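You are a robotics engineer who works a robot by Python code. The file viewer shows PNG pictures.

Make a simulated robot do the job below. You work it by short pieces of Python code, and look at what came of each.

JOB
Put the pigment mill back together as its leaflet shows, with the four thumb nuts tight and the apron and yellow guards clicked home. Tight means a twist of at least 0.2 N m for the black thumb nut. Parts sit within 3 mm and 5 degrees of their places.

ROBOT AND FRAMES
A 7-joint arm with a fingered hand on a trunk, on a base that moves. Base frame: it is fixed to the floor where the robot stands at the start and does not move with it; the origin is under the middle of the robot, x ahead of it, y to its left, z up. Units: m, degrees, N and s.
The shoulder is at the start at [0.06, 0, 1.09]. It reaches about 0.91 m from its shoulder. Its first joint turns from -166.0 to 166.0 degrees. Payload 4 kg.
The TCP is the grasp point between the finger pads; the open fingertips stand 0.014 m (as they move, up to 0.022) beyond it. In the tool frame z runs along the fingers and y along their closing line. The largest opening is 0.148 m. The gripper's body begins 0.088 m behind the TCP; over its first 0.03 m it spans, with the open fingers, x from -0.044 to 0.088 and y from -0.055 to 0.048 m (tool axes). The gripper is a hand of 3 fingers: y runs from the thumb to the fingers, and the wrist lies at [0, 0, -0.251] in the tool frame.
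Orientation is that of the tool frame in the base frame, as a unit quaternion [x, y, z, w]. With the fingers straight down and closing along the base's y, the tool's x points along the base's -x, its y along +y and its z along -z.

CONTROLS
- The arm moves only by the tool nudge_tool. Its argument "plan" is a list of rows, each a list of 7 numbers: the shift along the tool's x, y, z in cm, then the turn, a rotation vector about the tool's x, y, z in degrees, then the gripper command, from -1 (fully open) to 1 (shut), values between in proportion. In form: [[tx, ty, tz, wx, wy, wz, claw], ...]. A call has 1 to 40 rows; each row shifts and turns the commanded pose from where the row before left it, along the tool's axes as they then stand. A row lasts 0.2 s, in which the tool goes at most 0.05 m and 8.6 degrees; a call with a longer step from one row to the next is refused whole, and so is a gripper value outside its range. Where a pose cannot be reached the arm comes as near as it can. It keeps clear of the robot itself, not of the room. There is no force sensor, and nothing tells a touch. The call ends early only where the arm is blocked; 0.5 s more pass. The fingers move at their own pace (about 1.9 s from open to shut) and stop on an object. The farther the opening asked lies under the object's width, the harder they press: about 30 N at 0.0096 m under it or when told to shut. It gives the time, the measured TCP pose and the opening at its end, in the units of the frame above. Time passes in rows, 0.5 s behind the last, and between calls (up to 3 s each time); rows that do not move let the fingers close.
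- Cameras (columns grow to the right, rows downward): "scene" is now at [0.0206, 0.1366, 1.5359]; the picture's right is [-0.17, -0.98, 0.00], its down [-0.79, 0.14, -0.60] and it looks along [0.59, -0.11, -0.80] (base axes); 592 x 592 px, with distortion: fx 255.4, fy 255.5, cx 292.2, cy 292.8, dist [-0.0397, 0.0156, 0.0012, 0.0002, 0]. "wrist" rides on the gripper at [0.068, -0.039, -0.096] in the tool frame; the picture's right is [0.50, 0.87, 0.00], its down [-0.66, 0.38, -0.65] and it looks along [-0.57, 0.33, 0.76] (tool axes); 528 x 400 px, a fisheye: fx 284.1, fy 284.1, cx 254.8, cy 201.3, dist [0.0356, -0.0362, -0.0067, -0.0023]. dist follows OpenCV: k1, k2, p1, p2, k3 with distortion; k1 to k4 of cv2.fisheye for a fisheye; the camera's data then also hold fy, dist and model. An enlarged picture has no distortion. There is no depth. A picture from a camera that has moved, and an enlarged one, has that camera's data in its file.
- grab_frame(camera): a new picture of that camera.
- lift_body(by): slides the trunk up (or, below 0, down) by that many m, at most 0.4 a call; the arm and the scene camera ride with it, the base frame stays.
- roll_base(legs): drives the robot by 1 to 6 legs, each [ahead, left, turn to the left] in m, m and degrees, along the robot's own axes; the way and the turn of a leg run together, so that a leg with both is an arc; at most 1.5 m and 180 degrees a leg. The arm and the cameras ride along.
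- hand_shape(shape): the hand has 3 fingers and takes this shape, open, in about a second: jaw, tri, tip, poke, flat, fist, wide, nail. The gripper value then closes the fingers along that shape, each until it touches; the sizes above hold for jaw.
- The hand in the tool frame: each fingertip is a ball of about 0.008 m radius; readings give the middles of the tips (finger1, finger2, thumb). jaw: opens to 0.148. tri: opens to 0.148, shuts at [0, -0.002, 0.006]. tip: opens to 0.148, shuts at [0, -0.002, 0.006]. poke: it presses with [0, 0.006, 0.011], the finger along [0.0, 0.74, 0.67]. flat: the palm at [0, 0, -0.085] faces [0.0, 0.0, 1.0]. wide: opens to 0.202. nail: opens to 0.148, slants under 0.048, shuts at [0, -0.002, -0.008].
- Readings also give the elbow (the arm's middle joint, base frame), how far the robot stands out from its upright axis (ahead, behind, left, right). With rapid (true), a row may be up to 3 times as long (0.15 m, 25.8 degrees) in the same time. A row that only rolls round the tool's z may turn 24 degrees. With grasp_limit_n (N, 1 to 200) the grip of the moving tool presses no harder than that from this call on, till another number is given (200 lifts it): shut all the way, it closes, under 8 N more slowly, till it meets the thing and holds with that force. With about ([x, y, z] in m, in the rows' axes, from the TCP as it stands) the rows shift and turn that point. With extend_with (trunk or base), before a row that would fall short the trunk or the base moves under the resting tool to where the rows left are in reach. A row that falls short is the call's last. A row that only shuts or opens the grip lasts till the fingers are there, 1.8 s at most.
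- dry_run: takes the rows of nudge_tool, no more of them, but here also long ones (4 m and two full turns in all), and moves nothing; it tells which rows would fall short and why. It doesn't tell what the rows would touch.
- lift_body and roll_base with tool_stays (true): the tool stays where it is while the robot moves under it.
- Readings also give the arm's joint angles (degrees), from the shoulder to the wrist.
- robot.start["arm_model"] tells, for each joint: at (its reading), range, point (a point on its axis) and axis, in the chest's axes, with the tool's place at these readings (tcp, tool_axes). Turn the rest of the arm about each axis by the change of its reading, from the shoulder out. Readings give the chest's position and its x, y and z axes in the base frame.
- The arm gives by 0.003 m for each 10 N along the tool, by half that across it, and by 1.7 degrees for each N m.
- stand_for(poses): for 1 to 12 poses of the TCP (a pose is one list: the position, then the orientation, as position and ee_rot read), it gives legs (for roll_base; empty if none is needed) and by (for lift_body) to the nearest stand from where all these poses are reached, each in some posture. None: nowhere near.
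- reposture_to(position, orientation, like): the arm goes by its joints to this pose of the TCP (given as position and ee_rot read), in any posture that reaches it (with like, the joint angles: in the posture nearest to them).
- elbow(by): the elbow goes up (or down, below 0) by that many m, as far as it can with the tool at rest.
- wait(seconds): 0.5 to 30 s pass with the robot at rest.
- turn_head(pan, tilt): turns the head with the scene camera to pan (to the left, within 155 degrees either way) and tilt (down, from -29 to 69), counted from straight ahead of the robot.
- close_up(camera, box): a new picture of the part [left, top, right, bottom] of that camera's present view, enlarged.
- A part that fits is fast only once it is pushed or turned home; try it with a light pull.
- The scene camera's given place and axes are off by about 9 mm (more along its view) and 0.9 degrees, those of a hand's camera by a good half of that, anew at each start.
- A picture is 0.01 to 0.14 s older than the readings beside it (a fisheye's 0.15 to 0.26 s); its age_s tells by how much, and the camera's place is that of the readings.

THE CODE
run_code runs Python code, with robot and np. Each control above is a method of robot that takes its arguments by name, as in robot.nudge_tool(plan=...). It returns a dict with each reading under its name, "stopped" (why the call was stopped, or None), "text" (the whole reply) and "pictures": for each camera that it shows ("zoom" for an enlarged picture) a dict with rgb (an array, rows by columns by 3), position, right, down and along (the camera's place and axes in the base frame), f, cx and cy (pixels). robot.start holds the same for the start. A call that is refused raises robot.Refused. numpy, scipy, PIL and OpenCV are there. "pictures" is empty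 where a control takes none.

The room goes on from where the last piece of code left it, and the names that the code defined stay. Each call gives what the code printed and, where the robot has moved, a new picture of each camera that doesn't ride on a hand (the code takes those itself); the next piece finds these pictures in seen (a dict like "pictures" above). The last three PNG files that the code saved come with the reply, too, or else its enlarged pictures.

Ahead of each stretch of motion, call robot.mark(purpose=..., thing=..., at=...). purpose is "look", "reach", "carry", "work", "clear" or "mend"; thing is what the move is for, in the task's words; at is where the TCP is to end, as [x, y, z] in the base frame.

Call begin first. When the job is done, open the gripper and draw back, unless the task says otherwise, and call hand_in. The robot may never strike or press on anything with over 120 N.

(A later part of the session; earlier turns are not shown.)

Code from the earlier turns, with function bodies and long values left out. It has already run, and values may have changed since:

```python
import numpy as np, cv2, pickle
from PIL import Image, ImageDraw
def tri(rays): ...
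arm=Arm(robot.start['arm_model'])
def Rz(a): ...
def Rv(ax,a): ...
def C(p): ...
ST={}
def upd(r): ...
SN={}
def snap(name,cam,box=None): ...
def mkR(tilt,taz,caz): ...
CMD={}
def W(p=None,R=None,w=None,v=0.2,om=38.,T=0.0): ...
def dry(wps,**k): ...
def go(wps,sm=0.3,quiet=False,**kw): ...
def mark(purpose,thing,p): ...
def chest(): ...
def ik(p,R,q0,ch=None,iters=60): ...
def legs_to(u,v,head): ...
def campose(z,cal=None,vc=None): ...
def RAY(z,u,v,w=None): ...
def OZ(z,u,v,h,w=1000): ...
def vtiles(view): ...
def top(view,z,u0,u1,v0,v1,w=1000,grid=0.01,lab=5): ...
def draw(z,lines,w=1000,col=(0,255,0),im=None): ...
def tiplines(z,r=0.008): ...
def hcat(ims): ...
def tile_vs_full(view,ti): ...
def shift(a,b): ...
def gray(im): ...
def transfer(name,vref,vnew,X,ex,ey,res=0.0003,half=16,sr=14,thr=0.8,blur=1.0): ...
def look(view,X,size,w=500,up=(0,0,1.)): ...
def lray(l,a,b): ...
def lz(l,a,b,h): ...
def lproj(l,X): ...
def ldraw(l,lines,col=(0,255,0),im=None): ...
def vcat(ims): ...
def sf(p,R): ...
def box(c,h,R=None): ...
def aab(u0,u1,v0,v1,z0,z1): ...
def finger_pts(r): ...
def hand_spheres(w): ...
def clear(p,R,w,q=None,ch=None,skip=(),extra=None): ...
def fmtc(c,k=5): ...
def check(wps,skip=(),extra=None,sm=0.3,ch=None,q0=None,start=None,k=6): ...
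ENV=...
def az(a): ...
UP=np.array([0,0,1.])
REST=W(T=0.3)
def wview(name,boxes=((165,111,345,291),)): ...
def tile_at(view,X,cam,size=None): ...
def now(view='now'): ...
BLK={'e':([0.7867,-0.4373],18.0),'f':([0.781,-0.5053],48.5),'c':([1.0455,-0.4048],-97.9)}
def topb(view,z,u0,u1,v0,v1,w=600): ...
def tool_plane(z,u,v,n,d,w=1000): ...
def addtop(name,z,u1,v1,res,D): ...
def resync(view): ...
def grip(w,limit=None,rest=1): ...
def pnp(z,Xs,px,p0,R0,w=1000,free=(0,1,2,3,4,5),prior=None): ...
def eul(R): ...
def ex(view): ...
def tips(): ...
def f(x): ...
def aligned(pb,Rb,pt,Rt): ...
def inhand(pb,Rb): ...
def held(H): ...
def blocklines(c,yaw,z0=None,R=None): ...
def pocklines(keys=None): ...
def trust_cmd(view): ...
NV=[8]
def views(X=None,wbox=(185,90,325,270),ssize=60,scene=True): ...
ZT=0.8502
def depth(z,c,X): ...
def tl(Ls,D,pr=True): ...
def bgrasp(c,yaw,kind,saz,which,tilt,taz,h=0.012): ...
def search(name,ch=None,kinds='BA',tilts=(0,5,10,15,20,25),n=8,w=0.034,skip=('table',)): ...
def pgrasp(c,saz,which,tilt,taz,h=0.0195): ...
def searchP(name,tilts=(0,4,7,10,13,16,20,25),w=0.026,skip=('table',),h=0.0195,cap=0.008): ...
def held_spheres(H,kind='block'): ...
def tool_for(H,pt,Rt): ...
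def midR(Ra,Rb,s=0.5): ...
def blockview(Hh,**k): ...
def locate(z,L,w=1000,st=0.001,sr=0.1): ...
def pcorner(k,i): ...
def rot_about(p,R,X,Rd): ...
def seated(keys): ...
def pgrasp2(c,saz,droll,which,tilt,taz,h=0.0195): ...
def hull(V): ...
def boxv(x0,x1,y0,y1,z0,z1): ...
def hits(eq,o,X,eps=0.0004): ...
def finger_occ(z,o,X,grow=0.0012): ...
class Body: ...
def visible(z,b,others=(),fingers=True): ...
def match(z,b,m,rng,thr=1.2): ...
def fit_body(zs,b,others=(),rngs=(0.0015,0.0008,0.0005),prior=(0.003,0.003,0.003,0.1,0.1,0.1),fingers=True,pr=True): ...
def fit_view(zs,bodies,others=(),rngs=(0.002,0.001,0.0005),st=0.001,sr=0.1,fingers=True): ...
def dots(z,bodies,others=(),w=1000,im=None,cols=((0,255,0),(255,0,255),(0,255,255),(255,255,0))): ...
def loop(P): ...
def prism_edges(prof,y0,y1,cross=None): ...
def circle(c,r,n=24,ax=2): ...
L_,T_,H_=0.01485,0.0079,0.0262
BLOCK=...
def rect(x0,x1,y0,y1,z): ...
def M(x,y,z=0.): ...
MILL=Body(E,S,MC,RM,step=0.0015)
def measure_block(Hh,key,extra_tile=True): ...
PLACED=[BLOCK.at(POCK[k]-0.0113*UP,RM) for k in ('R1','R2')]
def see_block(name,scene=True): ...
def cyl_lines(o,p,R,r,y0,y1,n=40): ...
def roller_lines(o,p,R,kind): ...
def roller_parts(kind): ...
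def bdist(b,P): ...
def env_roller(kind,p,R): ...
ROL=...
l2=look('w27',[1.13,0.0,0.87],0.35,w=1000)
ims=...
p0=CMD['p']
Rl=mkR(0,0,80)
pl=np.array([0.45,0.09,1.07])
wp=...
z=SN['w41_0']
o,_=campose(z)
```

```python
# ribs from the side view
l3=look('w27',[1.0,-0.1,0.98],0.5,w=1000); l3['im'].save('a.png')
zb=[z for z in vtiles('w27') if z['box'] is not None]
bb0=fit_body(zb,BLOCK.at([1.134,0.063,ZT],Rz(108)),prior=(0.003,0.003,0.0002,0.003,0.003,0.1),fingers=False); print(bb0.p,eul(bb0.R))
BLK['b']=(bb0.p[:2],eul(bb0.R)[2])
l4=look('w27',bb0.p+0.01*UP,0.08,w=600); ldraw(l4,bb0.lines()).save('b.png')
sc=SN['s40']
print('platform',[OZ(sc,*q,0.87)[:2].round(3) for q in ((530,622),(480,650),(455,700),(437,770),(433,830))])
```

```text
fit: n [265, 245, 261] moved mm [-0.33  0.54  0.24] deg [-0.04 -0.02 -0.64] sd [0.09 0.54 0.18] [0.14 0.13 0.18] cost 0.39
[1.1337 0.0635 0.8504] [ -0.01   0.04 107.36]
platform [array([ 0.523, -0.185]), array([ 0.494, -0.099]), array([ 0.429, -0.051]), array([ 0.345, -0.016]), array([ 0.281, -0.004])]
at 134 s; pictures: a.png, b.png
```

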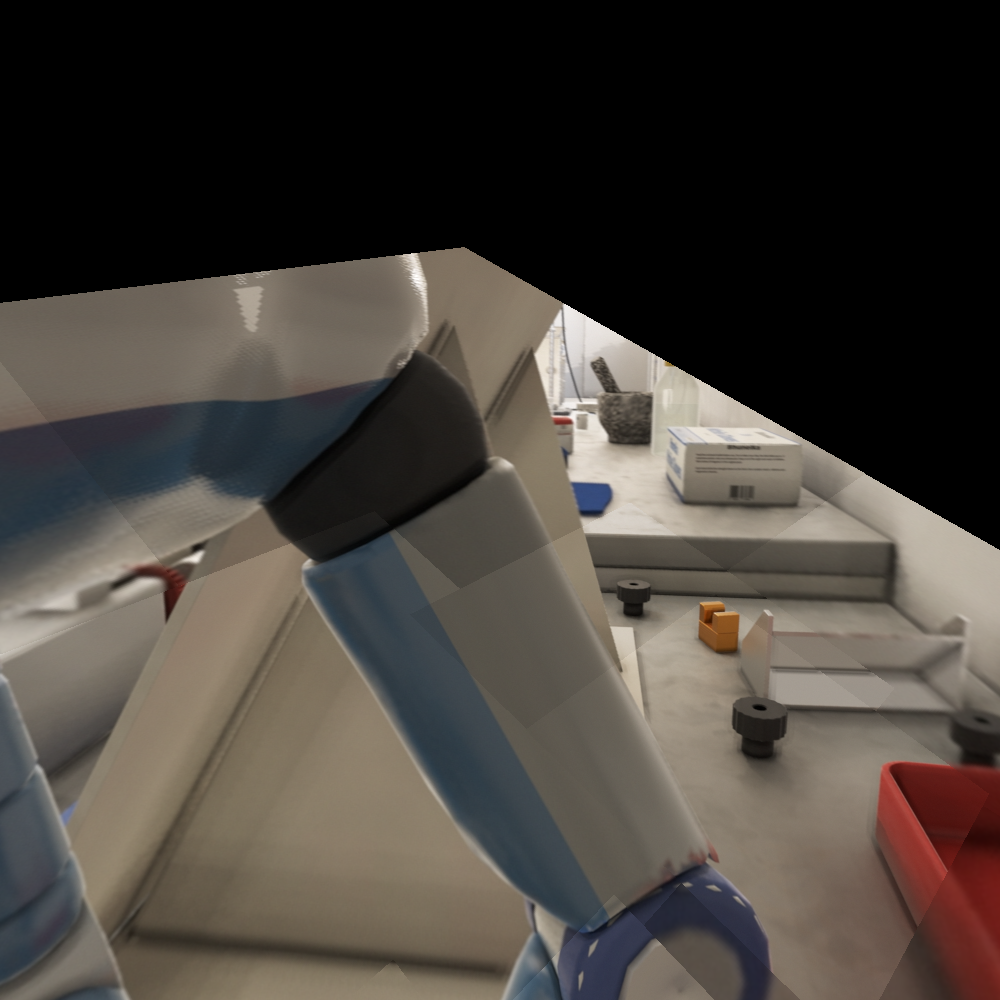

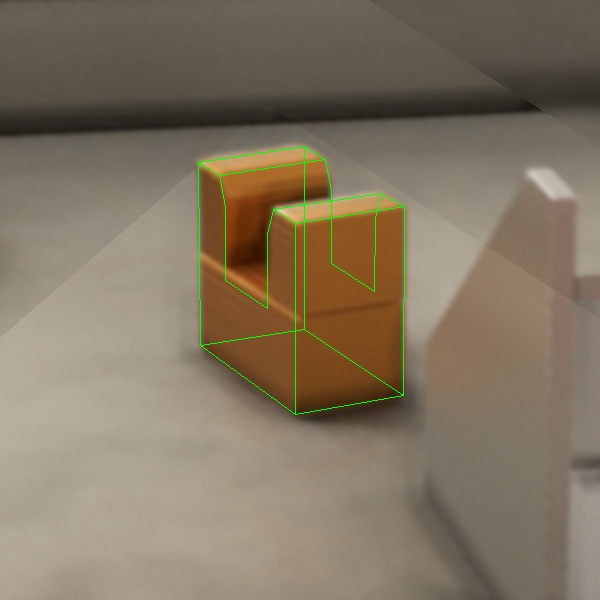

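```python
NUT={'R':np.array([0.820,-0.3605]),'L':np.array([1.0757,0.1228]),'2':np.array([1.1323,-0.093]),'1':np.array([1.2377,-0.0923])}
RX=Rv([1,0,0],90)
for k,c in NUT.items(): ENV['nut'+k]=dict(box(np.r_[c,ZT+0.0125],[0.0132,0.0125,0.0132],RX),cyl=True)
ENV['apronH']=box([1.2,-0.022,0.879],[0.056,0.018,0.029],Rz(3)); ENV['apronL']=box([1.198,0.01,0.868],[0.056,0.016,0.018],Rz(3))
ENV['rib']=box([1.016,-0.003,0.95],[0.012,0.003,0.108],Rv([0,1,0],-20))
ENV['gloves']=aab(1.12,1.26,0.29,0.52,0.902,0.99)
print(tri([lray(l3,532,350)]*1+[(np.array([0,-0.003,0]),np.array([1,0,0.]))])[0] if False else '', [ (lambda o,d:(o+d*(-0.003-o[1])/d[1]))(*lray(l3,*q)) for q in ((532,350),(621,670))])
SH=np.array([0.347,0.04,1.09])
def sd_block(P):
    # block frame; union of base box and two prongs
    def bx(P,c,h):
        q=np.abs(P-c)-h; return np.linalg.norm(np.maximum(q,0),axis=-1)+np.minimum(q.max(-1),0)
    return np.minimum.reduce([bx(P,np.array([0,0,0.006]),np.array([0.015,0.008,0.006])),bx(P,np.array([0.011,0,0.0131]),np.array([0.004,0.008,0.0131])),bx(P,np.array([-0.011,0,0.0131]),np.array([0.004,0.008,0.0131]))])
def sgrad(P):
    e=1e-5; g=np.stack([sd_block(P+e*a)-sd_block(P-e*a) for a in np.eye(3)],-1); return g/(np.linalg.norm(g,axis=-1,keepdims=True)+1e-12)
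rs=np.arange(0.034,0.0085,-0.0002); zs_=np.interp(rs,[0.008,0.013,0.02,0.03],[0.003,0.004,0.0058,0.0062])
def contacts(pl,Rl):
    out=[]
    for a in np.radians([30,150,-90]):
        P=pl[:,None]+(np.c_[rs*np.cos(a),rs*np.sin(a),zs_]@Rl.T)[None]; d=sd_block(P)<0.0072; i=d.argmax(1); ok=d.any(1)&(i>0)
        Bc=P[np.arange(len(i)),i]; n=sgrad(Bc); out.append((ok,rs[i],Bc,n))
    return out
def need_mu(Cp,N):
    # smallest worst angle between the normals and forces through a common point in the contact plane
    g=[(a,b_,1-a-b_) for a in np.linspace(0.1,0.8,15) for b_ in np.linspace(0.1,0.8,15) if 1-a-b_>0.09]; g=np.array(g)
    F=np.einsum('gk,nkj->ngj',g,Cp); d=F[:,:,None]-Cp[:,None]; d/=np.linalg.norm(d,axis=-1,keepdims=True)
    return np.degrees(np.arccos(np.clip((-d*N[:,None]).sum(-1).min(-1).max(-1),-1,1)))
c,yaw=BLK['b']; Rb=Rz(yaw); pb=np.r_[c,ZT]
G=np.array([(x,y,z) for x in np.arange(-0.014,0.0141,0.001) for y in np.arange(-0.006,0.0061,0.001) for z in np.arange(0.014,0.0301,0.0015)])
res=[]
for taz in (-20,-30,-40):
    for tilt in range(25,60):
        R=mkR(tilt,taz,0)
        if np.linalg.norm(pb+0.022*UP-0.251*R[:,2]-SH)<0.654: break
    print(taz,tilt,pb+0.022*UP-0.251*R[:,2])
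    for caz in range(0,120,10):
        R=mkR(tilt,taz,caz); o=contacts(G,Rb.T@R); ok=o[0][0]&o[1][0]&o[2][0]; r=np.stack([a[1] for a in o],1); Bc=np.stack([a[2] for a in o],1); N=np.stack([a[3] for a in o],1)
        ok&=(np.ptp(r,axis=1)<0.0025)&(Bc[...,2].min(1)>0.0115)
        if not ok.any(): continue
        ang=need_mu(Bc[ok]-0.0072*N[ok],N[ok]); i=ang.argmin(); j=np.where(ok)[0][i]
        print('  caz',caz,'angle %.0f'%ang[i],'n<32:',(ang<32).sum(),'off',(1000*G[j]).round(1),'r',(1000*r[j]).round(1),'balls',(1000*Bc[j]).round(0).tolist())
```

```text
[array([ 1.006 , -0.003 ,  1.0554]), array([ 1.0648, -0.003 ,  0.8538])]
-20 36 [0.995  0.114  1.0753]
  caz 0 angle 48 n<32: 0 off [ 3.   2.  27.5] r [21.6 19.4 20.4] balls [[-18.0, -3.0, 32.0], [5.0, 15.0, 12.0], [15.0, -15.0, 25.0]]
  caz 10 angle 39 n<32: 0 off [14.   6.  27.5] r [13.2 12.8 12. ] balls [[2.0, 1.0, 31.0], [13.0, 15.0, 18.0], [22.0, -3.0, 24.0]]
  caz 20 angle 32 n<32: 0 off [13.   6.  27.5] r [12.8 12.4 12. ] balls [[2.0, -1.0, 31.0], [10.0, 15.0, 19.0], [22.0, -2.0, 23.0]]
  caz 30 angle 24 n<32: 11 off [11.   5.  27.5] r [12.  13.6 13.8] balls [[2.0, -3.0, 31.0], [6.0, 15.0, 19.0], [22.0, -2.0, 21.0]]
  caz 40 angle 30 n<32: 2 off [11.  3. 26.] r [15.  15.  13.4] balls [[2.0, -9.0, 31.0], [3.0, 14.0, 18.0], [22.0, -2.0, 19.0]]
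  caz 50 angle 30 n<32: 1 off [11.   2.  27.5] r [14.4 14.8 13.6] balls [[4.0, -11.0, 32.0], [1.0, 12.0, 21.0], [22.0, -1.0, 19.0]]
  caz 60 angle 52 n<32: 0 off [ 8.   4.  24.5] r [17.4 19.4 18. ] balls [[3.0, -13.0, 30.0], [-8.0, 15.0, 18.0], [22.0, 3.0, 12.0]]
  caz 70 angle 50 n<32: 0 off [10.   6.  27.5] r [17.8 19.4 17. ] balls [[8.0, -12.0, 32.0], [-7.0, 15.0, 23.0], [22.0, 8.0, 15.0]]
  caz 100 angle 41 n<32: 0 off [-0.  6. 29.] r [20.2 20.2 18. ] balls [[7.0, -14.0, 30.0], [-21.0, 7.0, 30.0], [7.0, 15.0, 14.0]]
  caz 110 angle 41 n<32: 0 off [ 2.  4. 29.] r [20.4 20.6 18.4] balls [[12.0, -15.0, 28.0], [-19.0, 2.0, 32.0], [6.0, 15.0, 14.0]]
-30 41 [0.9911 0.1459 1.0616]
  caz 0 angle 56 n<32: 0 off [ 9.   2.  27.5] r [17.  19.2 18.4] balls [[-7.0, -2.0, 33.0], [9.0, 15.0, 12.0], [19.0, -14.0, 23.0]]
  caz 10 angle 44 n<32: 0 off [14.   6.  27.5] r [12.2 12.6 13.2] balls [[3.0, 2.0, 32.0], [12.0, 15.0, 18.0], [22.0, -4.0, 23.0]]
  caz 20 angle 30 n<32: 2 off [14.   6.  27.5] r [12.4 12.2 12. ] balls [[4.0, -0.0, 33.0], [10.0, 15.0, 19.0], [22.0, -2.0, 22.0]]
  caz 30 angle 31 n<32: 9 off [ 7.  0. 23.] r [19.8 19.8 20.2] balls [[-7.0, -13.0, 32.0], [-2.0, 15.0, 12.0], [22.0, -10.0, 12.0]]
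  caz 40 angle 37 n<32: 0 off [12.   6.  27.5] r [13.  12.  13.8] balls [[4.0, -4.0, 33.0], [5.0, 15.0, 22.0], [22.0, 1.0, 19.0]]
  caz 50 angle 42 n<32: 0 off [12.   3.  27.5] r [14.4 14.4 14.2] balls [[6.0, -9.0, 33.0], [2.0, 13.0, 23.0], [22.0, -0.0, 17.0]]
  caz 60 angle 47 n<32: 0 off [13.   4.  27.5] r [15.6 14.  13.6] balls [[9.0, -11.0, 33.0], [1.0, 12.0, 24.0], [22.0, 3.0, 17.0]]
  caz 70 angle 54 n<32: 0 off [14.  5. 29.] r [14.8 14.  13.4] balls [[12.0, -10.0, 33.0], [1.0, 12.0, 27.0], [22.0, 6.0, 18.0]]
  caz 100 angle 48 n<32: 0 off [-0.  5. 29.] r [19.6 17.8 20.2] balls [[6.0, -15.0, 29.0], [-18.0, 7.0, 33.0], [6.0, 15.0, 12.0]]
  caz 110 angle 45 n<32: 0 off [-0.   4.  27.5] r [20.4 18.2 18.6] balls [[9.0, -15.0, 25.0], [-18.0, 3.0, 33.0], [3.0, 15.0, 12.0]]
-40 54 [0.9781 0.1941 1.0197]
  caz 10 angle 48 n<32: 0 off [14.  4. 23.] r [14.4 15.4 16.8] balls [[3.0, -0.0, 32.0], [9.0, 15.0, 12.0], [22.0, -10.0, 15.0]]
  caz 20 angle 40 n<32: 0 off [13.   2.  21.5] r [15.6 17.2 17.2] balls [[2.0, -5.0, 31.0], [6.0, 15.0, 12.0], [22.0, -10.0, 12.0]]
  caz 30 angle 53 n<32: 0 off [14.   5.  24.5] r [14.  13.2 15.4] balls [[6.0, -3.0, 33.0], [7.0, 15.0, 18.0], [22.0, -4.0, 14.0]]
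  caz 40 angle 55 n<32: 0 off [14.   5.  24.5] r [15.2 13.2 15.6] balls [[7.0, -6.0, 33.0], [5.0, 15.0, 20.0], [22.0, -2.0, 12.0]]
  caz 50 angle 61 n<32: 0 off [14.  4. 26.] r [14.  14.2 16.4] balls [[9.0, -8.0, 33.0], [3.0, 14.0, 23.0], [22.0, -1.0, 12.0]]
at 134 s; pictures: none, as the robot has not moved
```

```python
legs=legs_to(0.285,0.035,0.0); print(legs, C(np.r_[ST['robot x, y, heading'][:2],0]))
mark('reach','orange bearing block',np.array([0.452,0.345,1.07]))
r=upd(robot.roll_base(legs=legs)); print(r['text'][:600]); print(C(np.r_[ST['robot x, y, heading'][:2],0]))
snap('now','wrist'); CMD['p'],CMD['R']=now(); print(CMD)
snap('s42','scene')
for X in ([1.11,0.08,0.86],[0.69,-0.115,0.95],[0.69,-0.265,0.95],[0.9,0.25,0.9],[0.95,0.0,0.98],[1.2,0.14,0.86]): tile_at('s42',np.array(X),'scene',70)
hcat([draw(z,[]) for z in vtiles('s42')[1:3]]).save('a.png')
```

```text
[[0.0005362173666915672, 0.2562228607076498, 0.3000000000000007]] [ 0.2838 -0.2212  0.    ]
t: 141.5
position: [0.3792, 0.395, 1.0696]
ee_rot: [0.859, 0.513, -0.001, 0.0]
width: 0.0445
shape: jaw
fingertips: [[0.0262, 0.0152, 0.0069], [-0.0261, 0.0151, 0.0058], [0.0, -0.0299, 0.0059]]
joint angles: [15.8, -16.2, 76.2, 118.1, 17.1, 66.9, 92.7]
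elbow: [0.2544, 0.1091, 1.4162]
trunk travel left (down, up): [-0.525, 0.065]
robot x, y, heading: [0.2804, 0.056, 11.4]
stands out: [0.261, 0.333, 0.42, 0.312]
chest position: [0.2781, 0.0569, 1.0901]
chest axes: [[0.9799, 0.1993, 0.0001], [-0.1993, 0.9799, -0.0001], [-0.0001, 0.0001, 1.0]]
head pan, tilt: [-10.1, 53.0]
stopped in leg 1: the ro
[ 0.2859 -0.001   0.    ]
{'p': array([0.4506, 0.3125, 1.0701]), 'R': array([[ 0.6406,  0.7678, -0.0008],
       [ 0.7678, -0.6406, -0.0017],
       [-0.0018,  0.0005, -1.    ]]), 'w': np.float64(0.04500000000000002)}
at 141 s; pictures: scene, a.png
```

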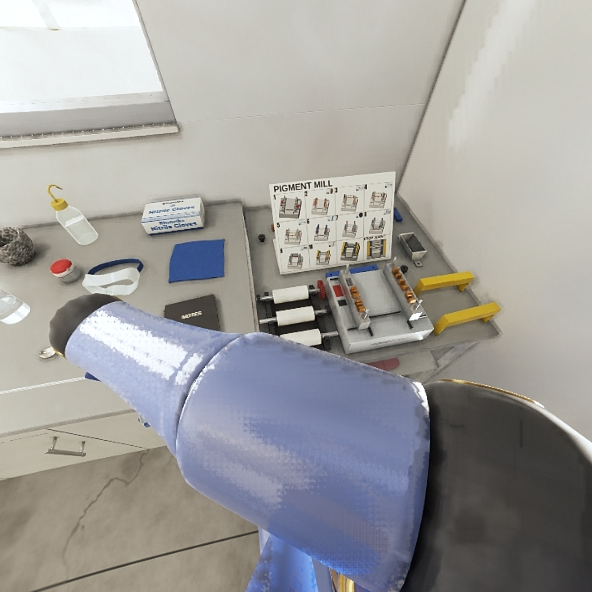

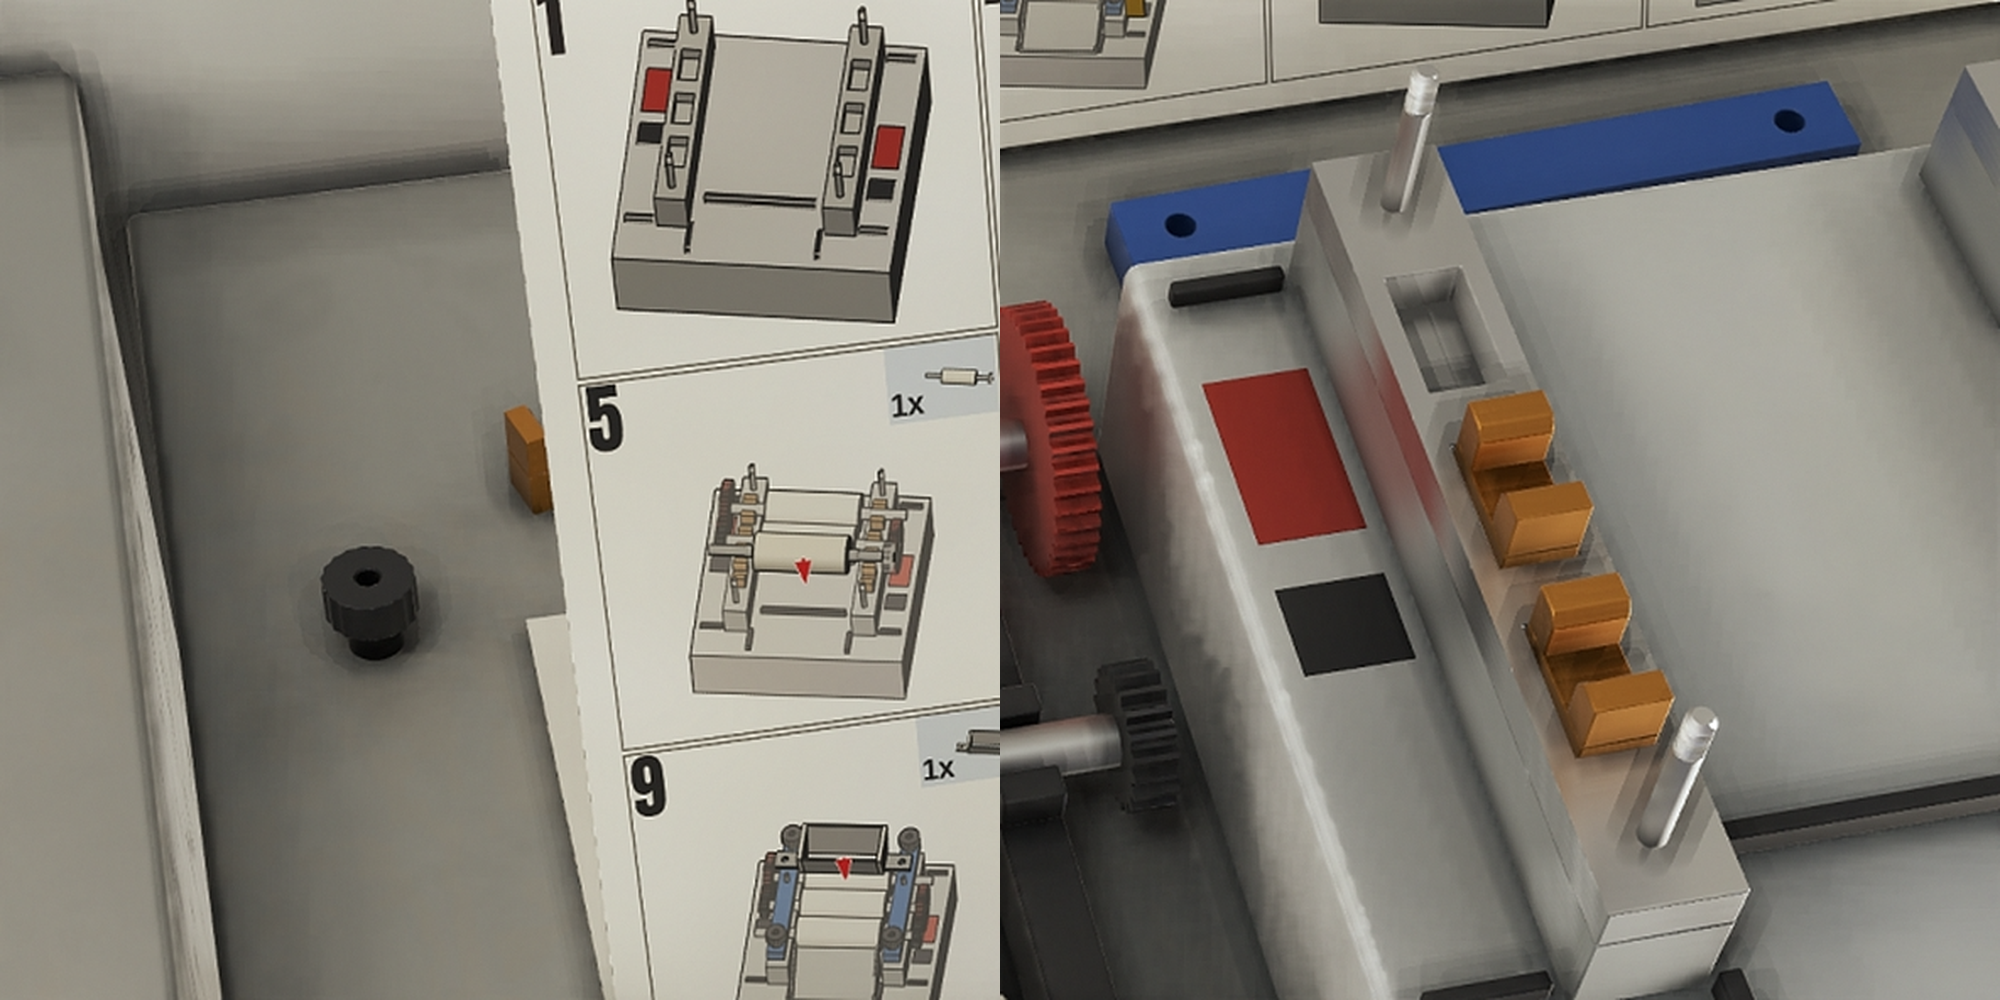

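```python
print(r['text'][560:]); print(r['stopped'])
T42=vtiles('s42')
hcat([dots(z,[MILL]+PLACED) for z in T42[2:4]]).save('a.png')
fit_view(T42[2:4],[MILL]+PLACED,rngs=(0.004,0.002,0.001,0.0005),st=0.003,sr=0.2,fingers=False)
l=look('s42',[0.68,0.06,0.89],0.3,w=1000)
hcat([ldraw(l,[x for k,(p,R) in ROL.items() for x in roller_lines(l['o'],p,R,k)]),draw(T42[1],bb0.lines()+[np.r_[NUT['L'],ZT+0.0247]])]).save('b.png')
```

```text
: [-10.1, 53.0]
stopped in leg 1: the robot was blocked (the scanner: something stands in the base's way); the commanded pose is now the measured one
stopped in leg 1: the robot was blocked (the scanner: something stands in the base's way); the commanded pose is now the measured one
view s42 n 1644 shift mm [ 1.29  1.98 -1.44] deg [-0.16  0.03 -0.08] cost 0.42
at 141 s; pictures: a.png, b.png
```

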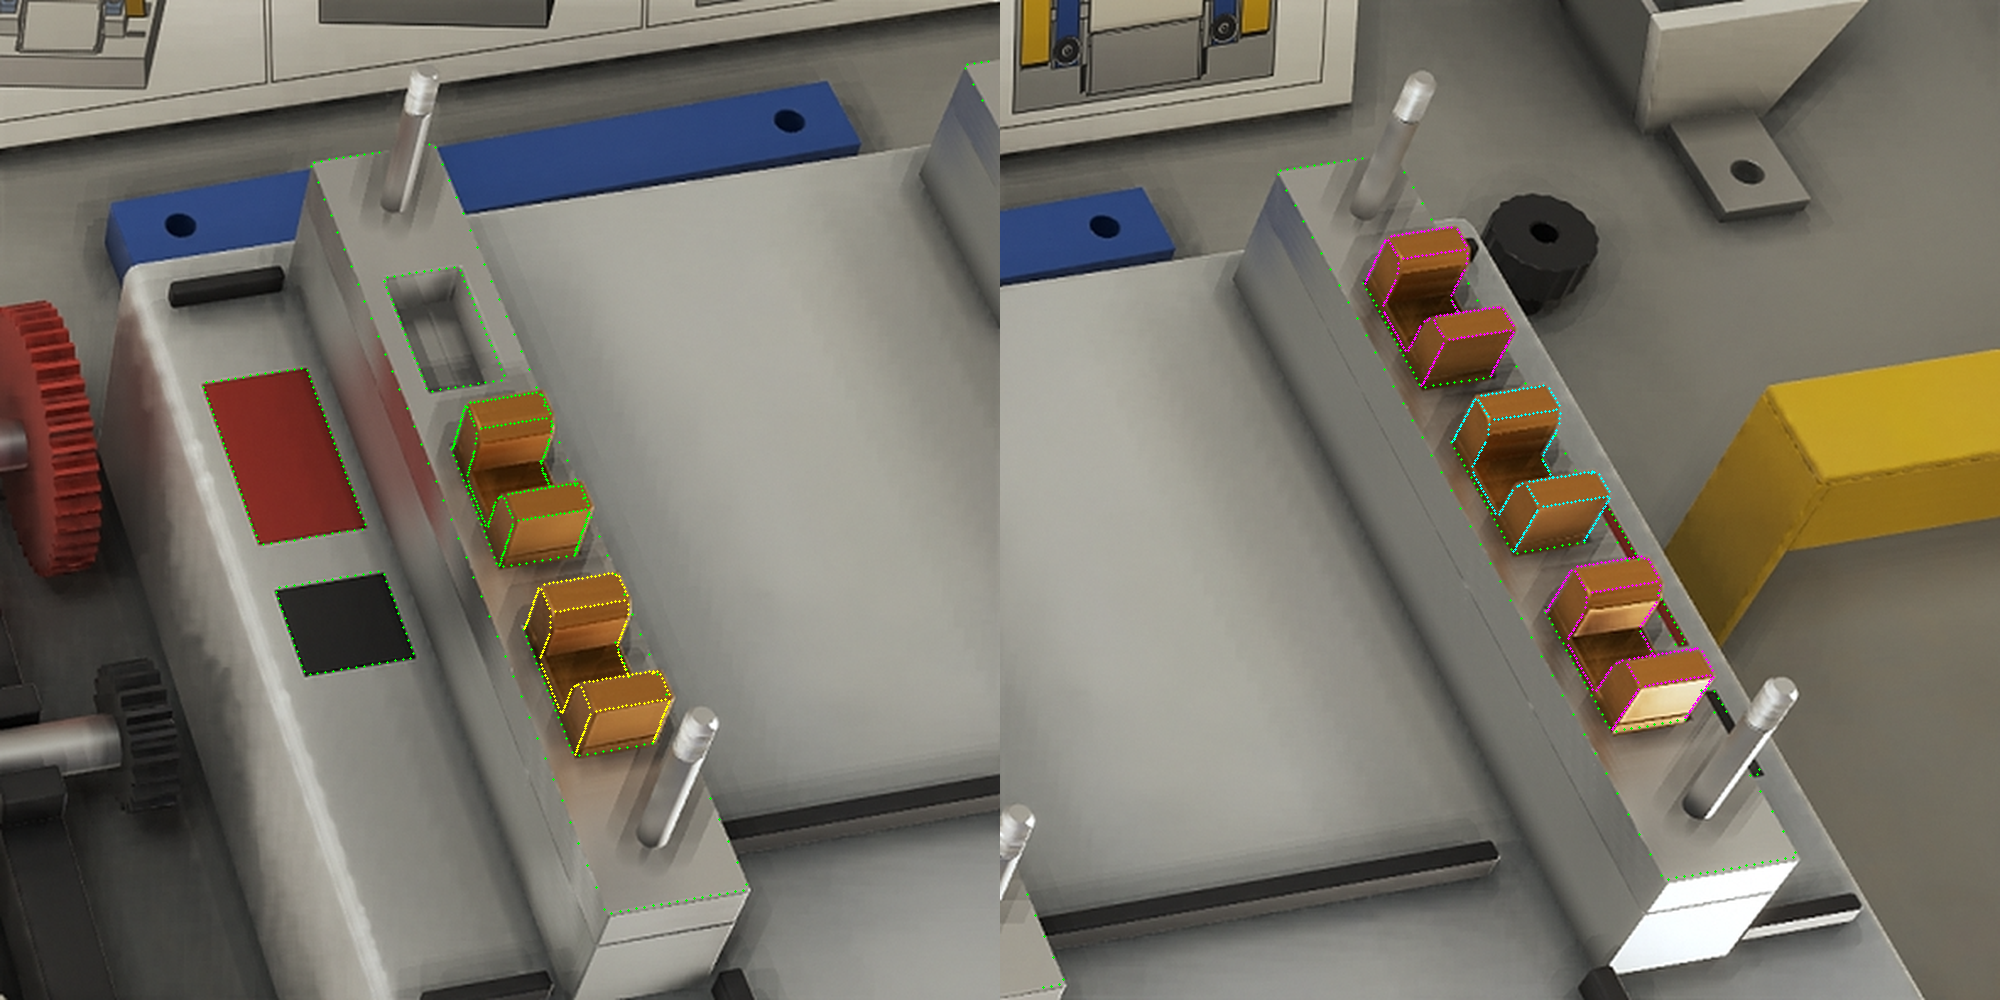

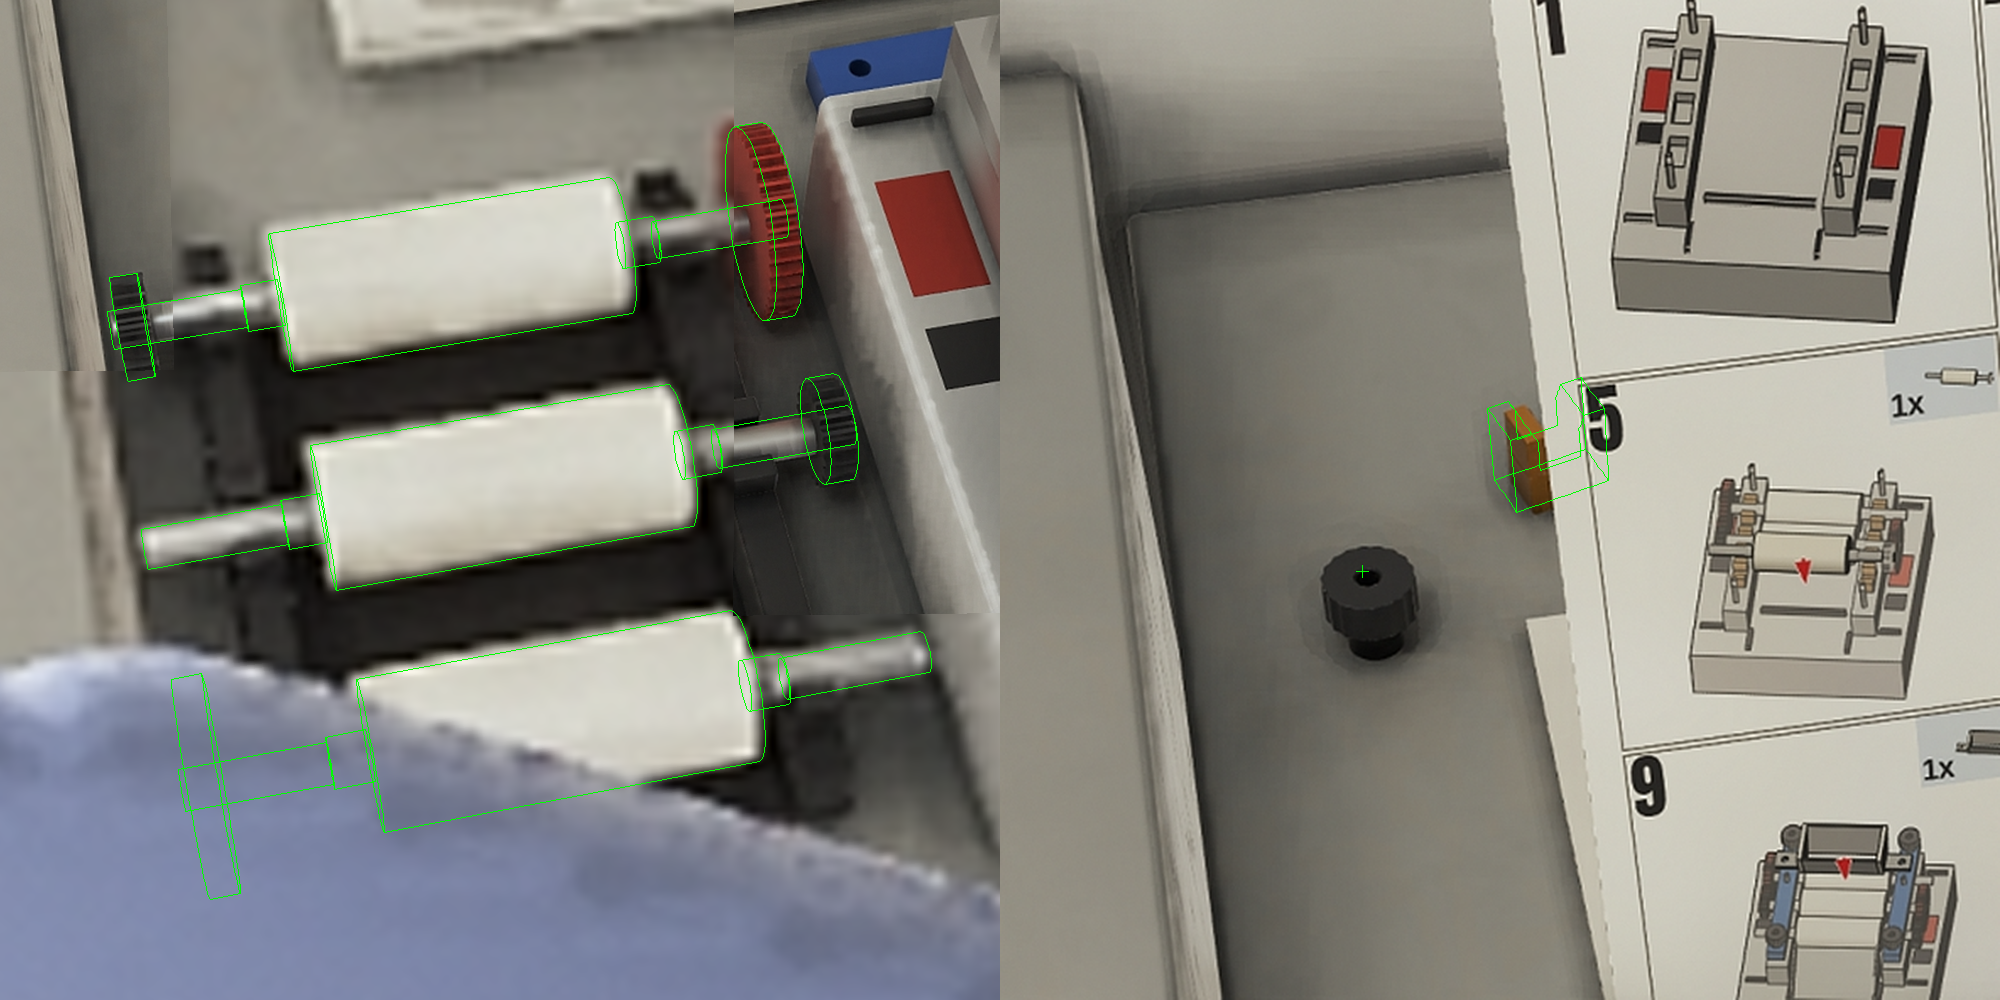

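```python
print(tri([RAY(T42[1],506,412,1000),lray(l4,200,162)]), tri([RAY(T42[1],367,577,1000),lray(l2,326,396)]))
X=tri([RAY(T42[1],506,412,1000),lray(l4,200,162)])[0]; d=X-(bb0.p+bb0.R@np.array([L_,T_,H_]))
bb1=bb0.at(bb0.p+d,bb0.R); print(bb1.p)
draw(T42[1],bb1.lines()).save('a.png')
BLK['b']=(bb1.p[:2],eul(bb1.R)[2])
cp,cR=chest(); SH=cp+cR@arm.P[1]; print(SH)
top('s42',0.902,0.5,1.3,0.1,0.6).save('b.png')
# the leaflet's left edge
print([OZ(SN['s42'],*q,h,w=592) for q,h in (((268,185),1.115),((279,274),0.854))])
for k in ('leaflet',): b_=ENV[k]; print([b_['c']+b_['R']@(b_['h']*s) for s in ([0,1,1],[0,1,-1])])
```

```text
(array([1.1242, 0.075 , 0.8799]), [0.003865053256217361, 0.0038650532562174464]) (array([1.0753, 0.122 , 0.8746]), [0.001059129040558115, 0.0010591290405582376])
[1.1362 0.0632 0.8537]
[0.3439 0.0003 1.0903]
[array([1.0285, 0.0821, 1.115 ]), array([0.8862, 0.0802, 0.854 ])]
[array([1.0328, 0.0791, 1.1148]), array([0.8819, 0.0768, 0.8532])]
at 141 s; pictures: a.png, b.png
```

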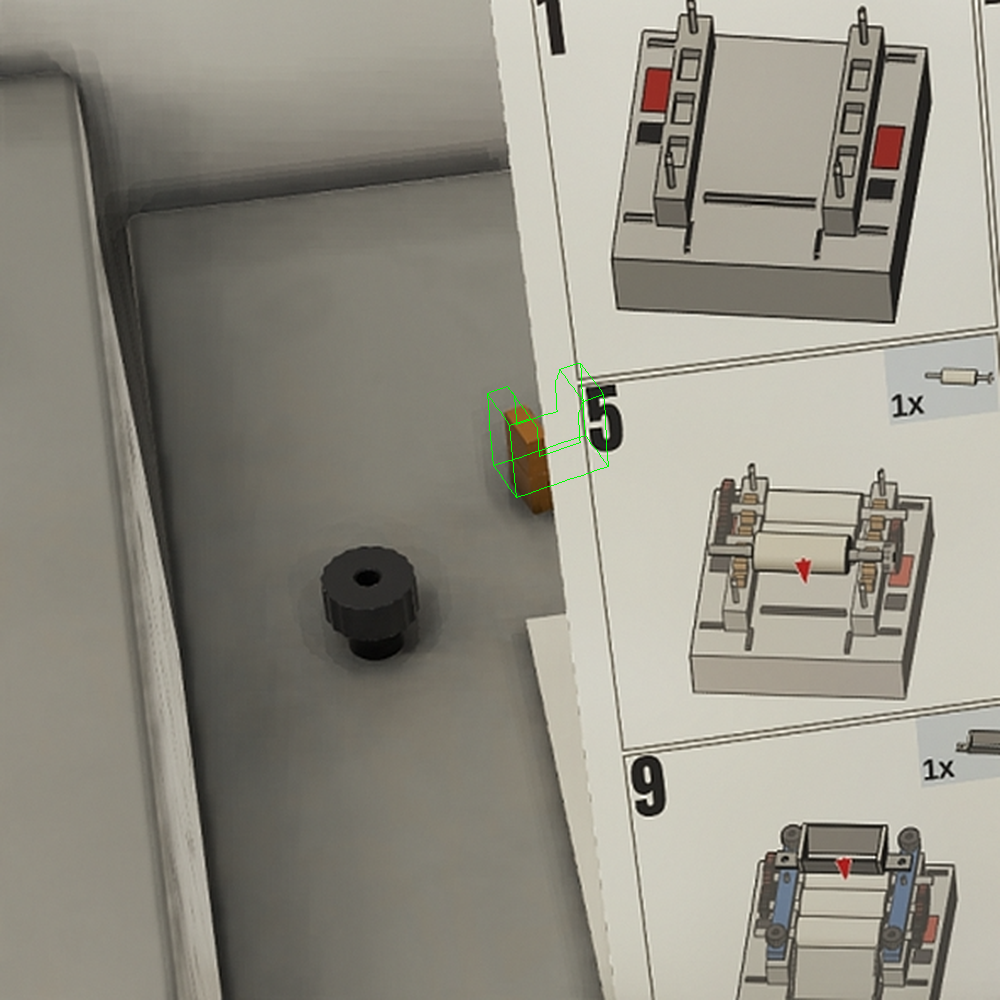

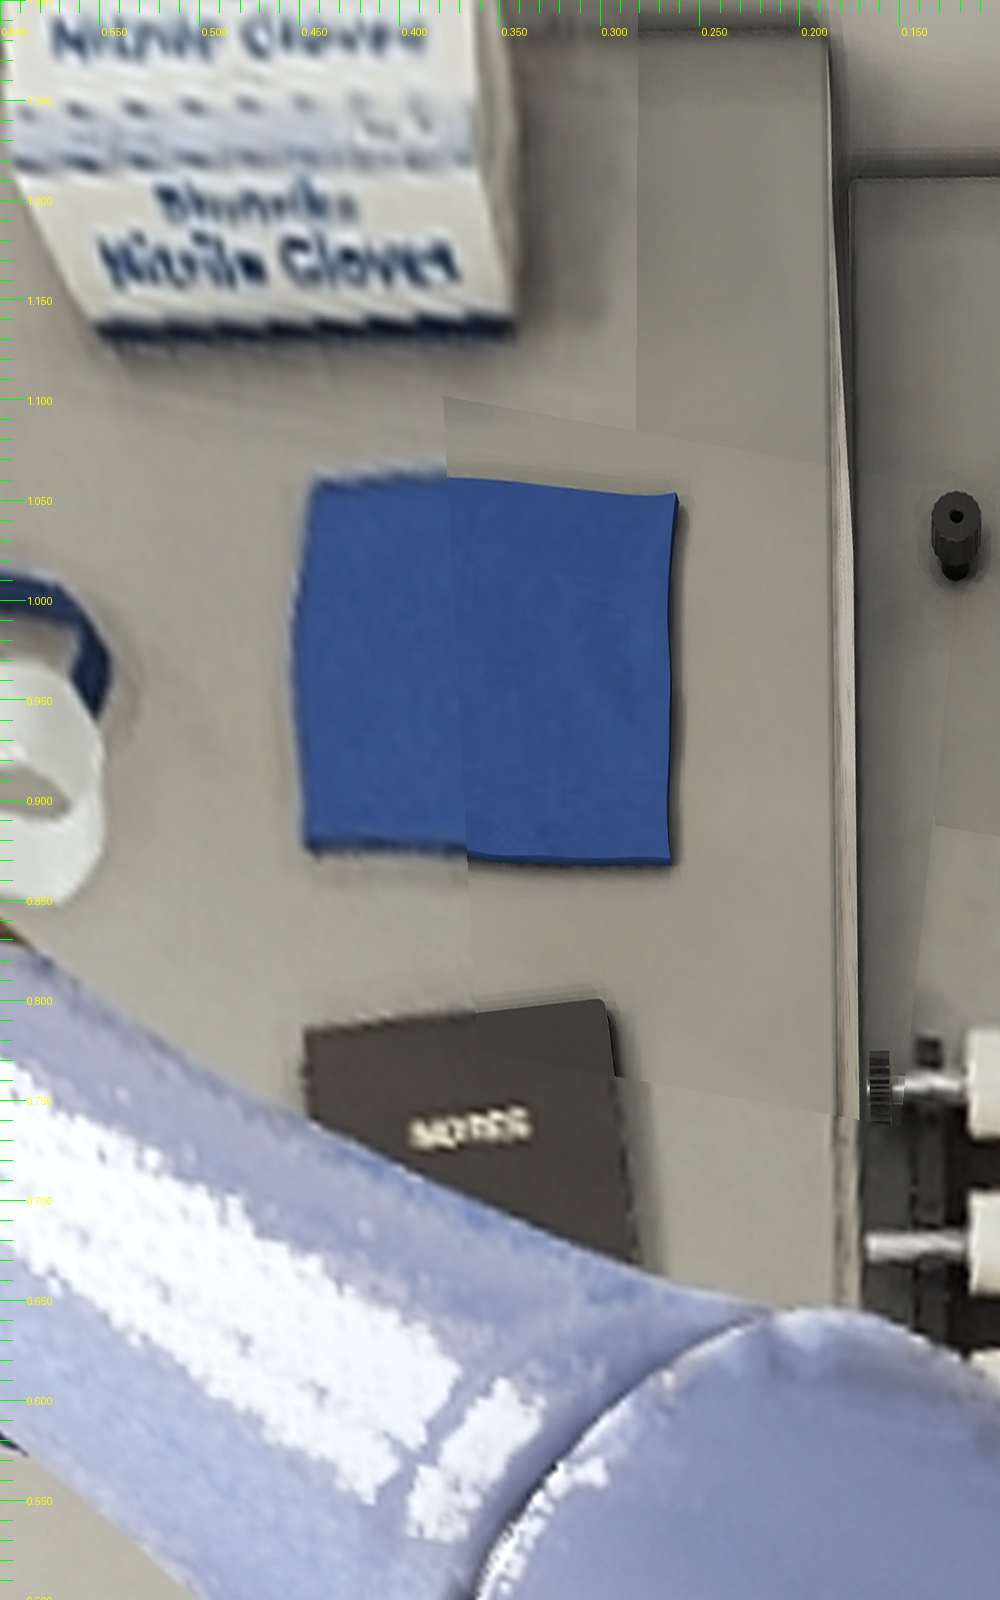

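```python
Rb=Rz(107.4); X=OZ(T42[1],506,412,ZT+H_); pb=X-Rb@np.array([L_,-T_,H_]); print(pb); BLK['b']=(pb[:2],107.4)
ENV['leaflet']['c']=ENV['leaflet']['c']+np.array([0,0.001,0]); ENV['gloves']=aab(1.13,1.25,0.34,0.56,0.902,0.99); ENV['cloth']=aab(0.868,1.065,0.26,0.455,0.902,0.907); ENV['notes']=aab(0.56,0.802,0.275,0.45,0.902,0.912)
gx=np.arange(0.004,0.0191,0.001); gy=np.arange(-0.002,0.0101,0.001); gz=np.arange(0.020,0.0331,0.001)
G=np.array([(x,y,z) for x in gx for y in gy for z in gz])
from scipy.ndimage import uniform_filter
def tilt_grasp(tilt,taz,caz):
    R=mkR(tilt,taz,caz); o=contacts(G,Rb.T@R); ok=o[0][0]&o[1][0]&o[2][0]; r=np.stack([a[1] for a in o],1); Bc=np.stack([a[2] for a in o],1); N=np.stack([a[3] for a in o],1)
    ang=np.full(len(G),80.); ang[ok]=need_mu(Bc[ok]-0.0072*N[ok],N[ok]); sc=np.minimum(ang,80)+np.maximum(np.ptp(r,axis=1)-0.003,0)*3000
    sm_=uniform_filter(sc.reshape(len(gx),len(gy),len(gz)),3,mode='nearest').ravel(); j=sm_.argmin()
    print('caz',caz,'score %.0f ang %.0f'%(sm_[j],ang[j]),'off',(1000*G[j]).round(1),'r',(1000*r[j]).round(1),'balls',(1000*Bc[j]).round(0).tolist(),'n',N[j].round(1).tolist()); return G[j],R
for caz in (10,15,20,25,30,35,40,45): tilt_grasp(37,-26,caz)
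off,Rg=tilt_grasp(37,-26,25); pg=pb+Rb@off; print(pg,pg-0.251*Rg[:,2],np.linalg.norm(pg-0.251*Rg[:,2]-SH))
q,e=ik(pg,Rg,[0,70,0,30,0,60,100]); print(q,e,fmtc(clear(pg,Rg,0.026,q),8))
```

```text
[1.1315 0.0586 0.8502]
caz 10 score 41 ang 39 off [14.  6. 28.] r [12.4 12.4 12.4] balls [[3.0, 1.0, 32.0], [13.0, 15.0, 19.0], [22.0, -3.0, 24.0]] n [[-0.6, 0.0, 0.8], [0.0, 1.0, 0.0], [1.0, 0.0, 0.0]]
caz 15 score 36 ang 31 off [14.  6. 28.] r [12.6 12.2 11.8] balls [[3.0, 0.0, 32.0], [12.0, 15.0, 19.0], [22.0, -2.0, 24.0]] n [[-0.6, 0.0, 0.8], [0.0, 1.0, 0.0], [1.0, 0.0, 0.0]]
caz 20 score 31 ang 29 off [13.  6. 27.] r [13.  12.  12.6] balls [[2.0, -1.0, 31.0], [10.0, 15.0, 19.0], [22.0, -2.0, 22.0]] n [[-0.7, 0.0, 0.7], [0.0, 1.0, 0.0], [1.0, 0.0, 0.0]]
caz 25 score 31 ang 27 off [13.  6. 27.] r [13.4 12.  12.2] balls [[3.0, -2.0, 32.0], [9.0, 15.0, 19.0], [22.0, -1.0, 21.0]] n [[-0.6, 0.0, 0.8], [0.0, 1.0, 0.0], [1.0, 0.0, 0.0]]
caz 30 score 31 ang 27 off [12.  5. 27.] r [13.2 13.2 13.2] balls [[2.0, -4.0, 32.0], [6.0, 15.0, 19.0], [22.0, -2.0, 20.0]] n [[-0.6, 0.0, 0.8], [-0.1, 1.0, 0.0], [1.0, 0.0, 0.0]]
caz 35 score 34 ang 32 off [12.  3. 26.] r [15.  15.4 13. ] balls [[2.0, -8.0, 31.0], [4.0, 15.0, 18.0], [22.0, -3.0, 19.0]] n [[-0.7, 0.0, 0.7], [-0.4, 0.9, 0.0], [1.0, 0.0, 0.0]]
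caz 40 score 35 ang 29 off [12.  3. 26.] r [15.8 15.2 13. ] balls [[3.0, -9.0, 32.0], [3.0, 14.0, 19.0], [22.0, -2.0, 18.0]] n [[-0.6, -0.2, 0.8], [-0.5, 0.9, 0.0], [1.0, 0.0, 0.0]]
caz 45 score 36 ang 33 off [12.  2. 26.] r [15.8 15.8 13. ] balls [[4.0, -11.0, 32.0], [2.0, 13.0, 19.0], [22.0, -2.0, 18.0]] n [[-0.5, -0.4, 0.8], [-0.7, 0.7, 0.0], [1.0, 0.0, 0.0]]
caz 25 score 31 ang 27 off [13.  6. 27.] r [13.4 12.  12.2] balls [[3.0, -2.0, 32.0], [9.0, 15.0, 19.0], [22.0, -1.0, 21.0]] n [[-0.6, 0.0, 0.8], [0.0, 1.0, 0.0], [1.0, 0.0, 0.0]]
[1.1219 0.0692 0.8772] [0.9861 0.1354 1.0777] 0.6564391533932156
[-15.7485  77.0182 -15.5664  29.8521 -12.1044  45.6644 117.3997] 7.163343354188131e-06 table 6(f2), leaffoot 12(f2), leaflet 13(wrist), nutL 18(th), apronL 26(f1), counter 41(th), rib 45(f2), apronH 52(f1)
at 141 s; pictures: none, as the robot has not moved
```

```python
pa=pg-0.035*Rg[:,2]+np.array([0,0.003,0.004])
wp=[W(np.array([0.72,0.25,1.04]),mkR(14,-15,55),0.035,v=0.24),W(np.array([0.98,0.17,0.975]),mkR(33,-24,30),0.028,v=0.24),W(np.array([1.07,0.125,0.935]),Rg,0.028,v=0.15),W(pa,Rg,0.028,v=0.08),REST]
check(wp); dry(wp)
mark('reach','orange bearing block',pg)
go(wp)
zw,zs=views(X=pb,scene=True)
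b0=BLOCK.at(pb,Rb); b1=fit_body([zw],b0,prior=(0.003,0.003,0.0002,0.003,0.003,0.1),rngs=(0.003,0.002,0.001,0.0005)); print(b1.p,eul(b1.R))
hcat([dots(zw,[b1]),draw(SN['w%d'%NV[0]],[])]).save('a.png')
```

```text
23 rows; ik err 0.0 mm q end [149. -77. 122.  43.  40.  46.  98.] | leaflet 17(wrist@22), nutL 26(th@20), counter 30(th@17), leaffoot 34(f2@22), table 38(f2@22), apronL 52(f1@22)
23 rows: every row is in reach
fingertips at the last pose, as now bent (base frame): [[1.09, 0.288, 0.921], [1.047, 0.279, 0.892], [1.067, 0.327, 0.897]]
err mm [-0.1405 -0.7603 -0.9522] deg [-0.3692 -0.1816 -0.171 ]
t 146.1 stopped None p [1.1028 0.0807 0.9082] z [ 0.5426 -0.2706 -0.7952] y [-0.1556 -0.9627  0.2214] w 0.0275 jaw
  q [148.3, -77.7, 118.9, 43.1, 43.0, 46.4, 97.5] elbow [0.6424 0.1468 1.1443] tips [[0.019, 0.0109, 0.0063], [-0.019, 0.0105, 0.0061], [0.0006, -0.0221, 0.0057]]
exact-cmd mm [ 1.13 -0.16 -1.1 ] deg [-0.24  0.03 -0.05]
fit: n [254] moved mm [2.29 1.34 0.28] deg [ 0.03 -0.11  0.53] sd [0.05 0.1  0.19] [0.13 0.13 0.12] cost 0.62
[1.1338 0.0599 0.8505] [ -0.11   0.   107.93]
at 146 s; pictures: scene, a.png
```

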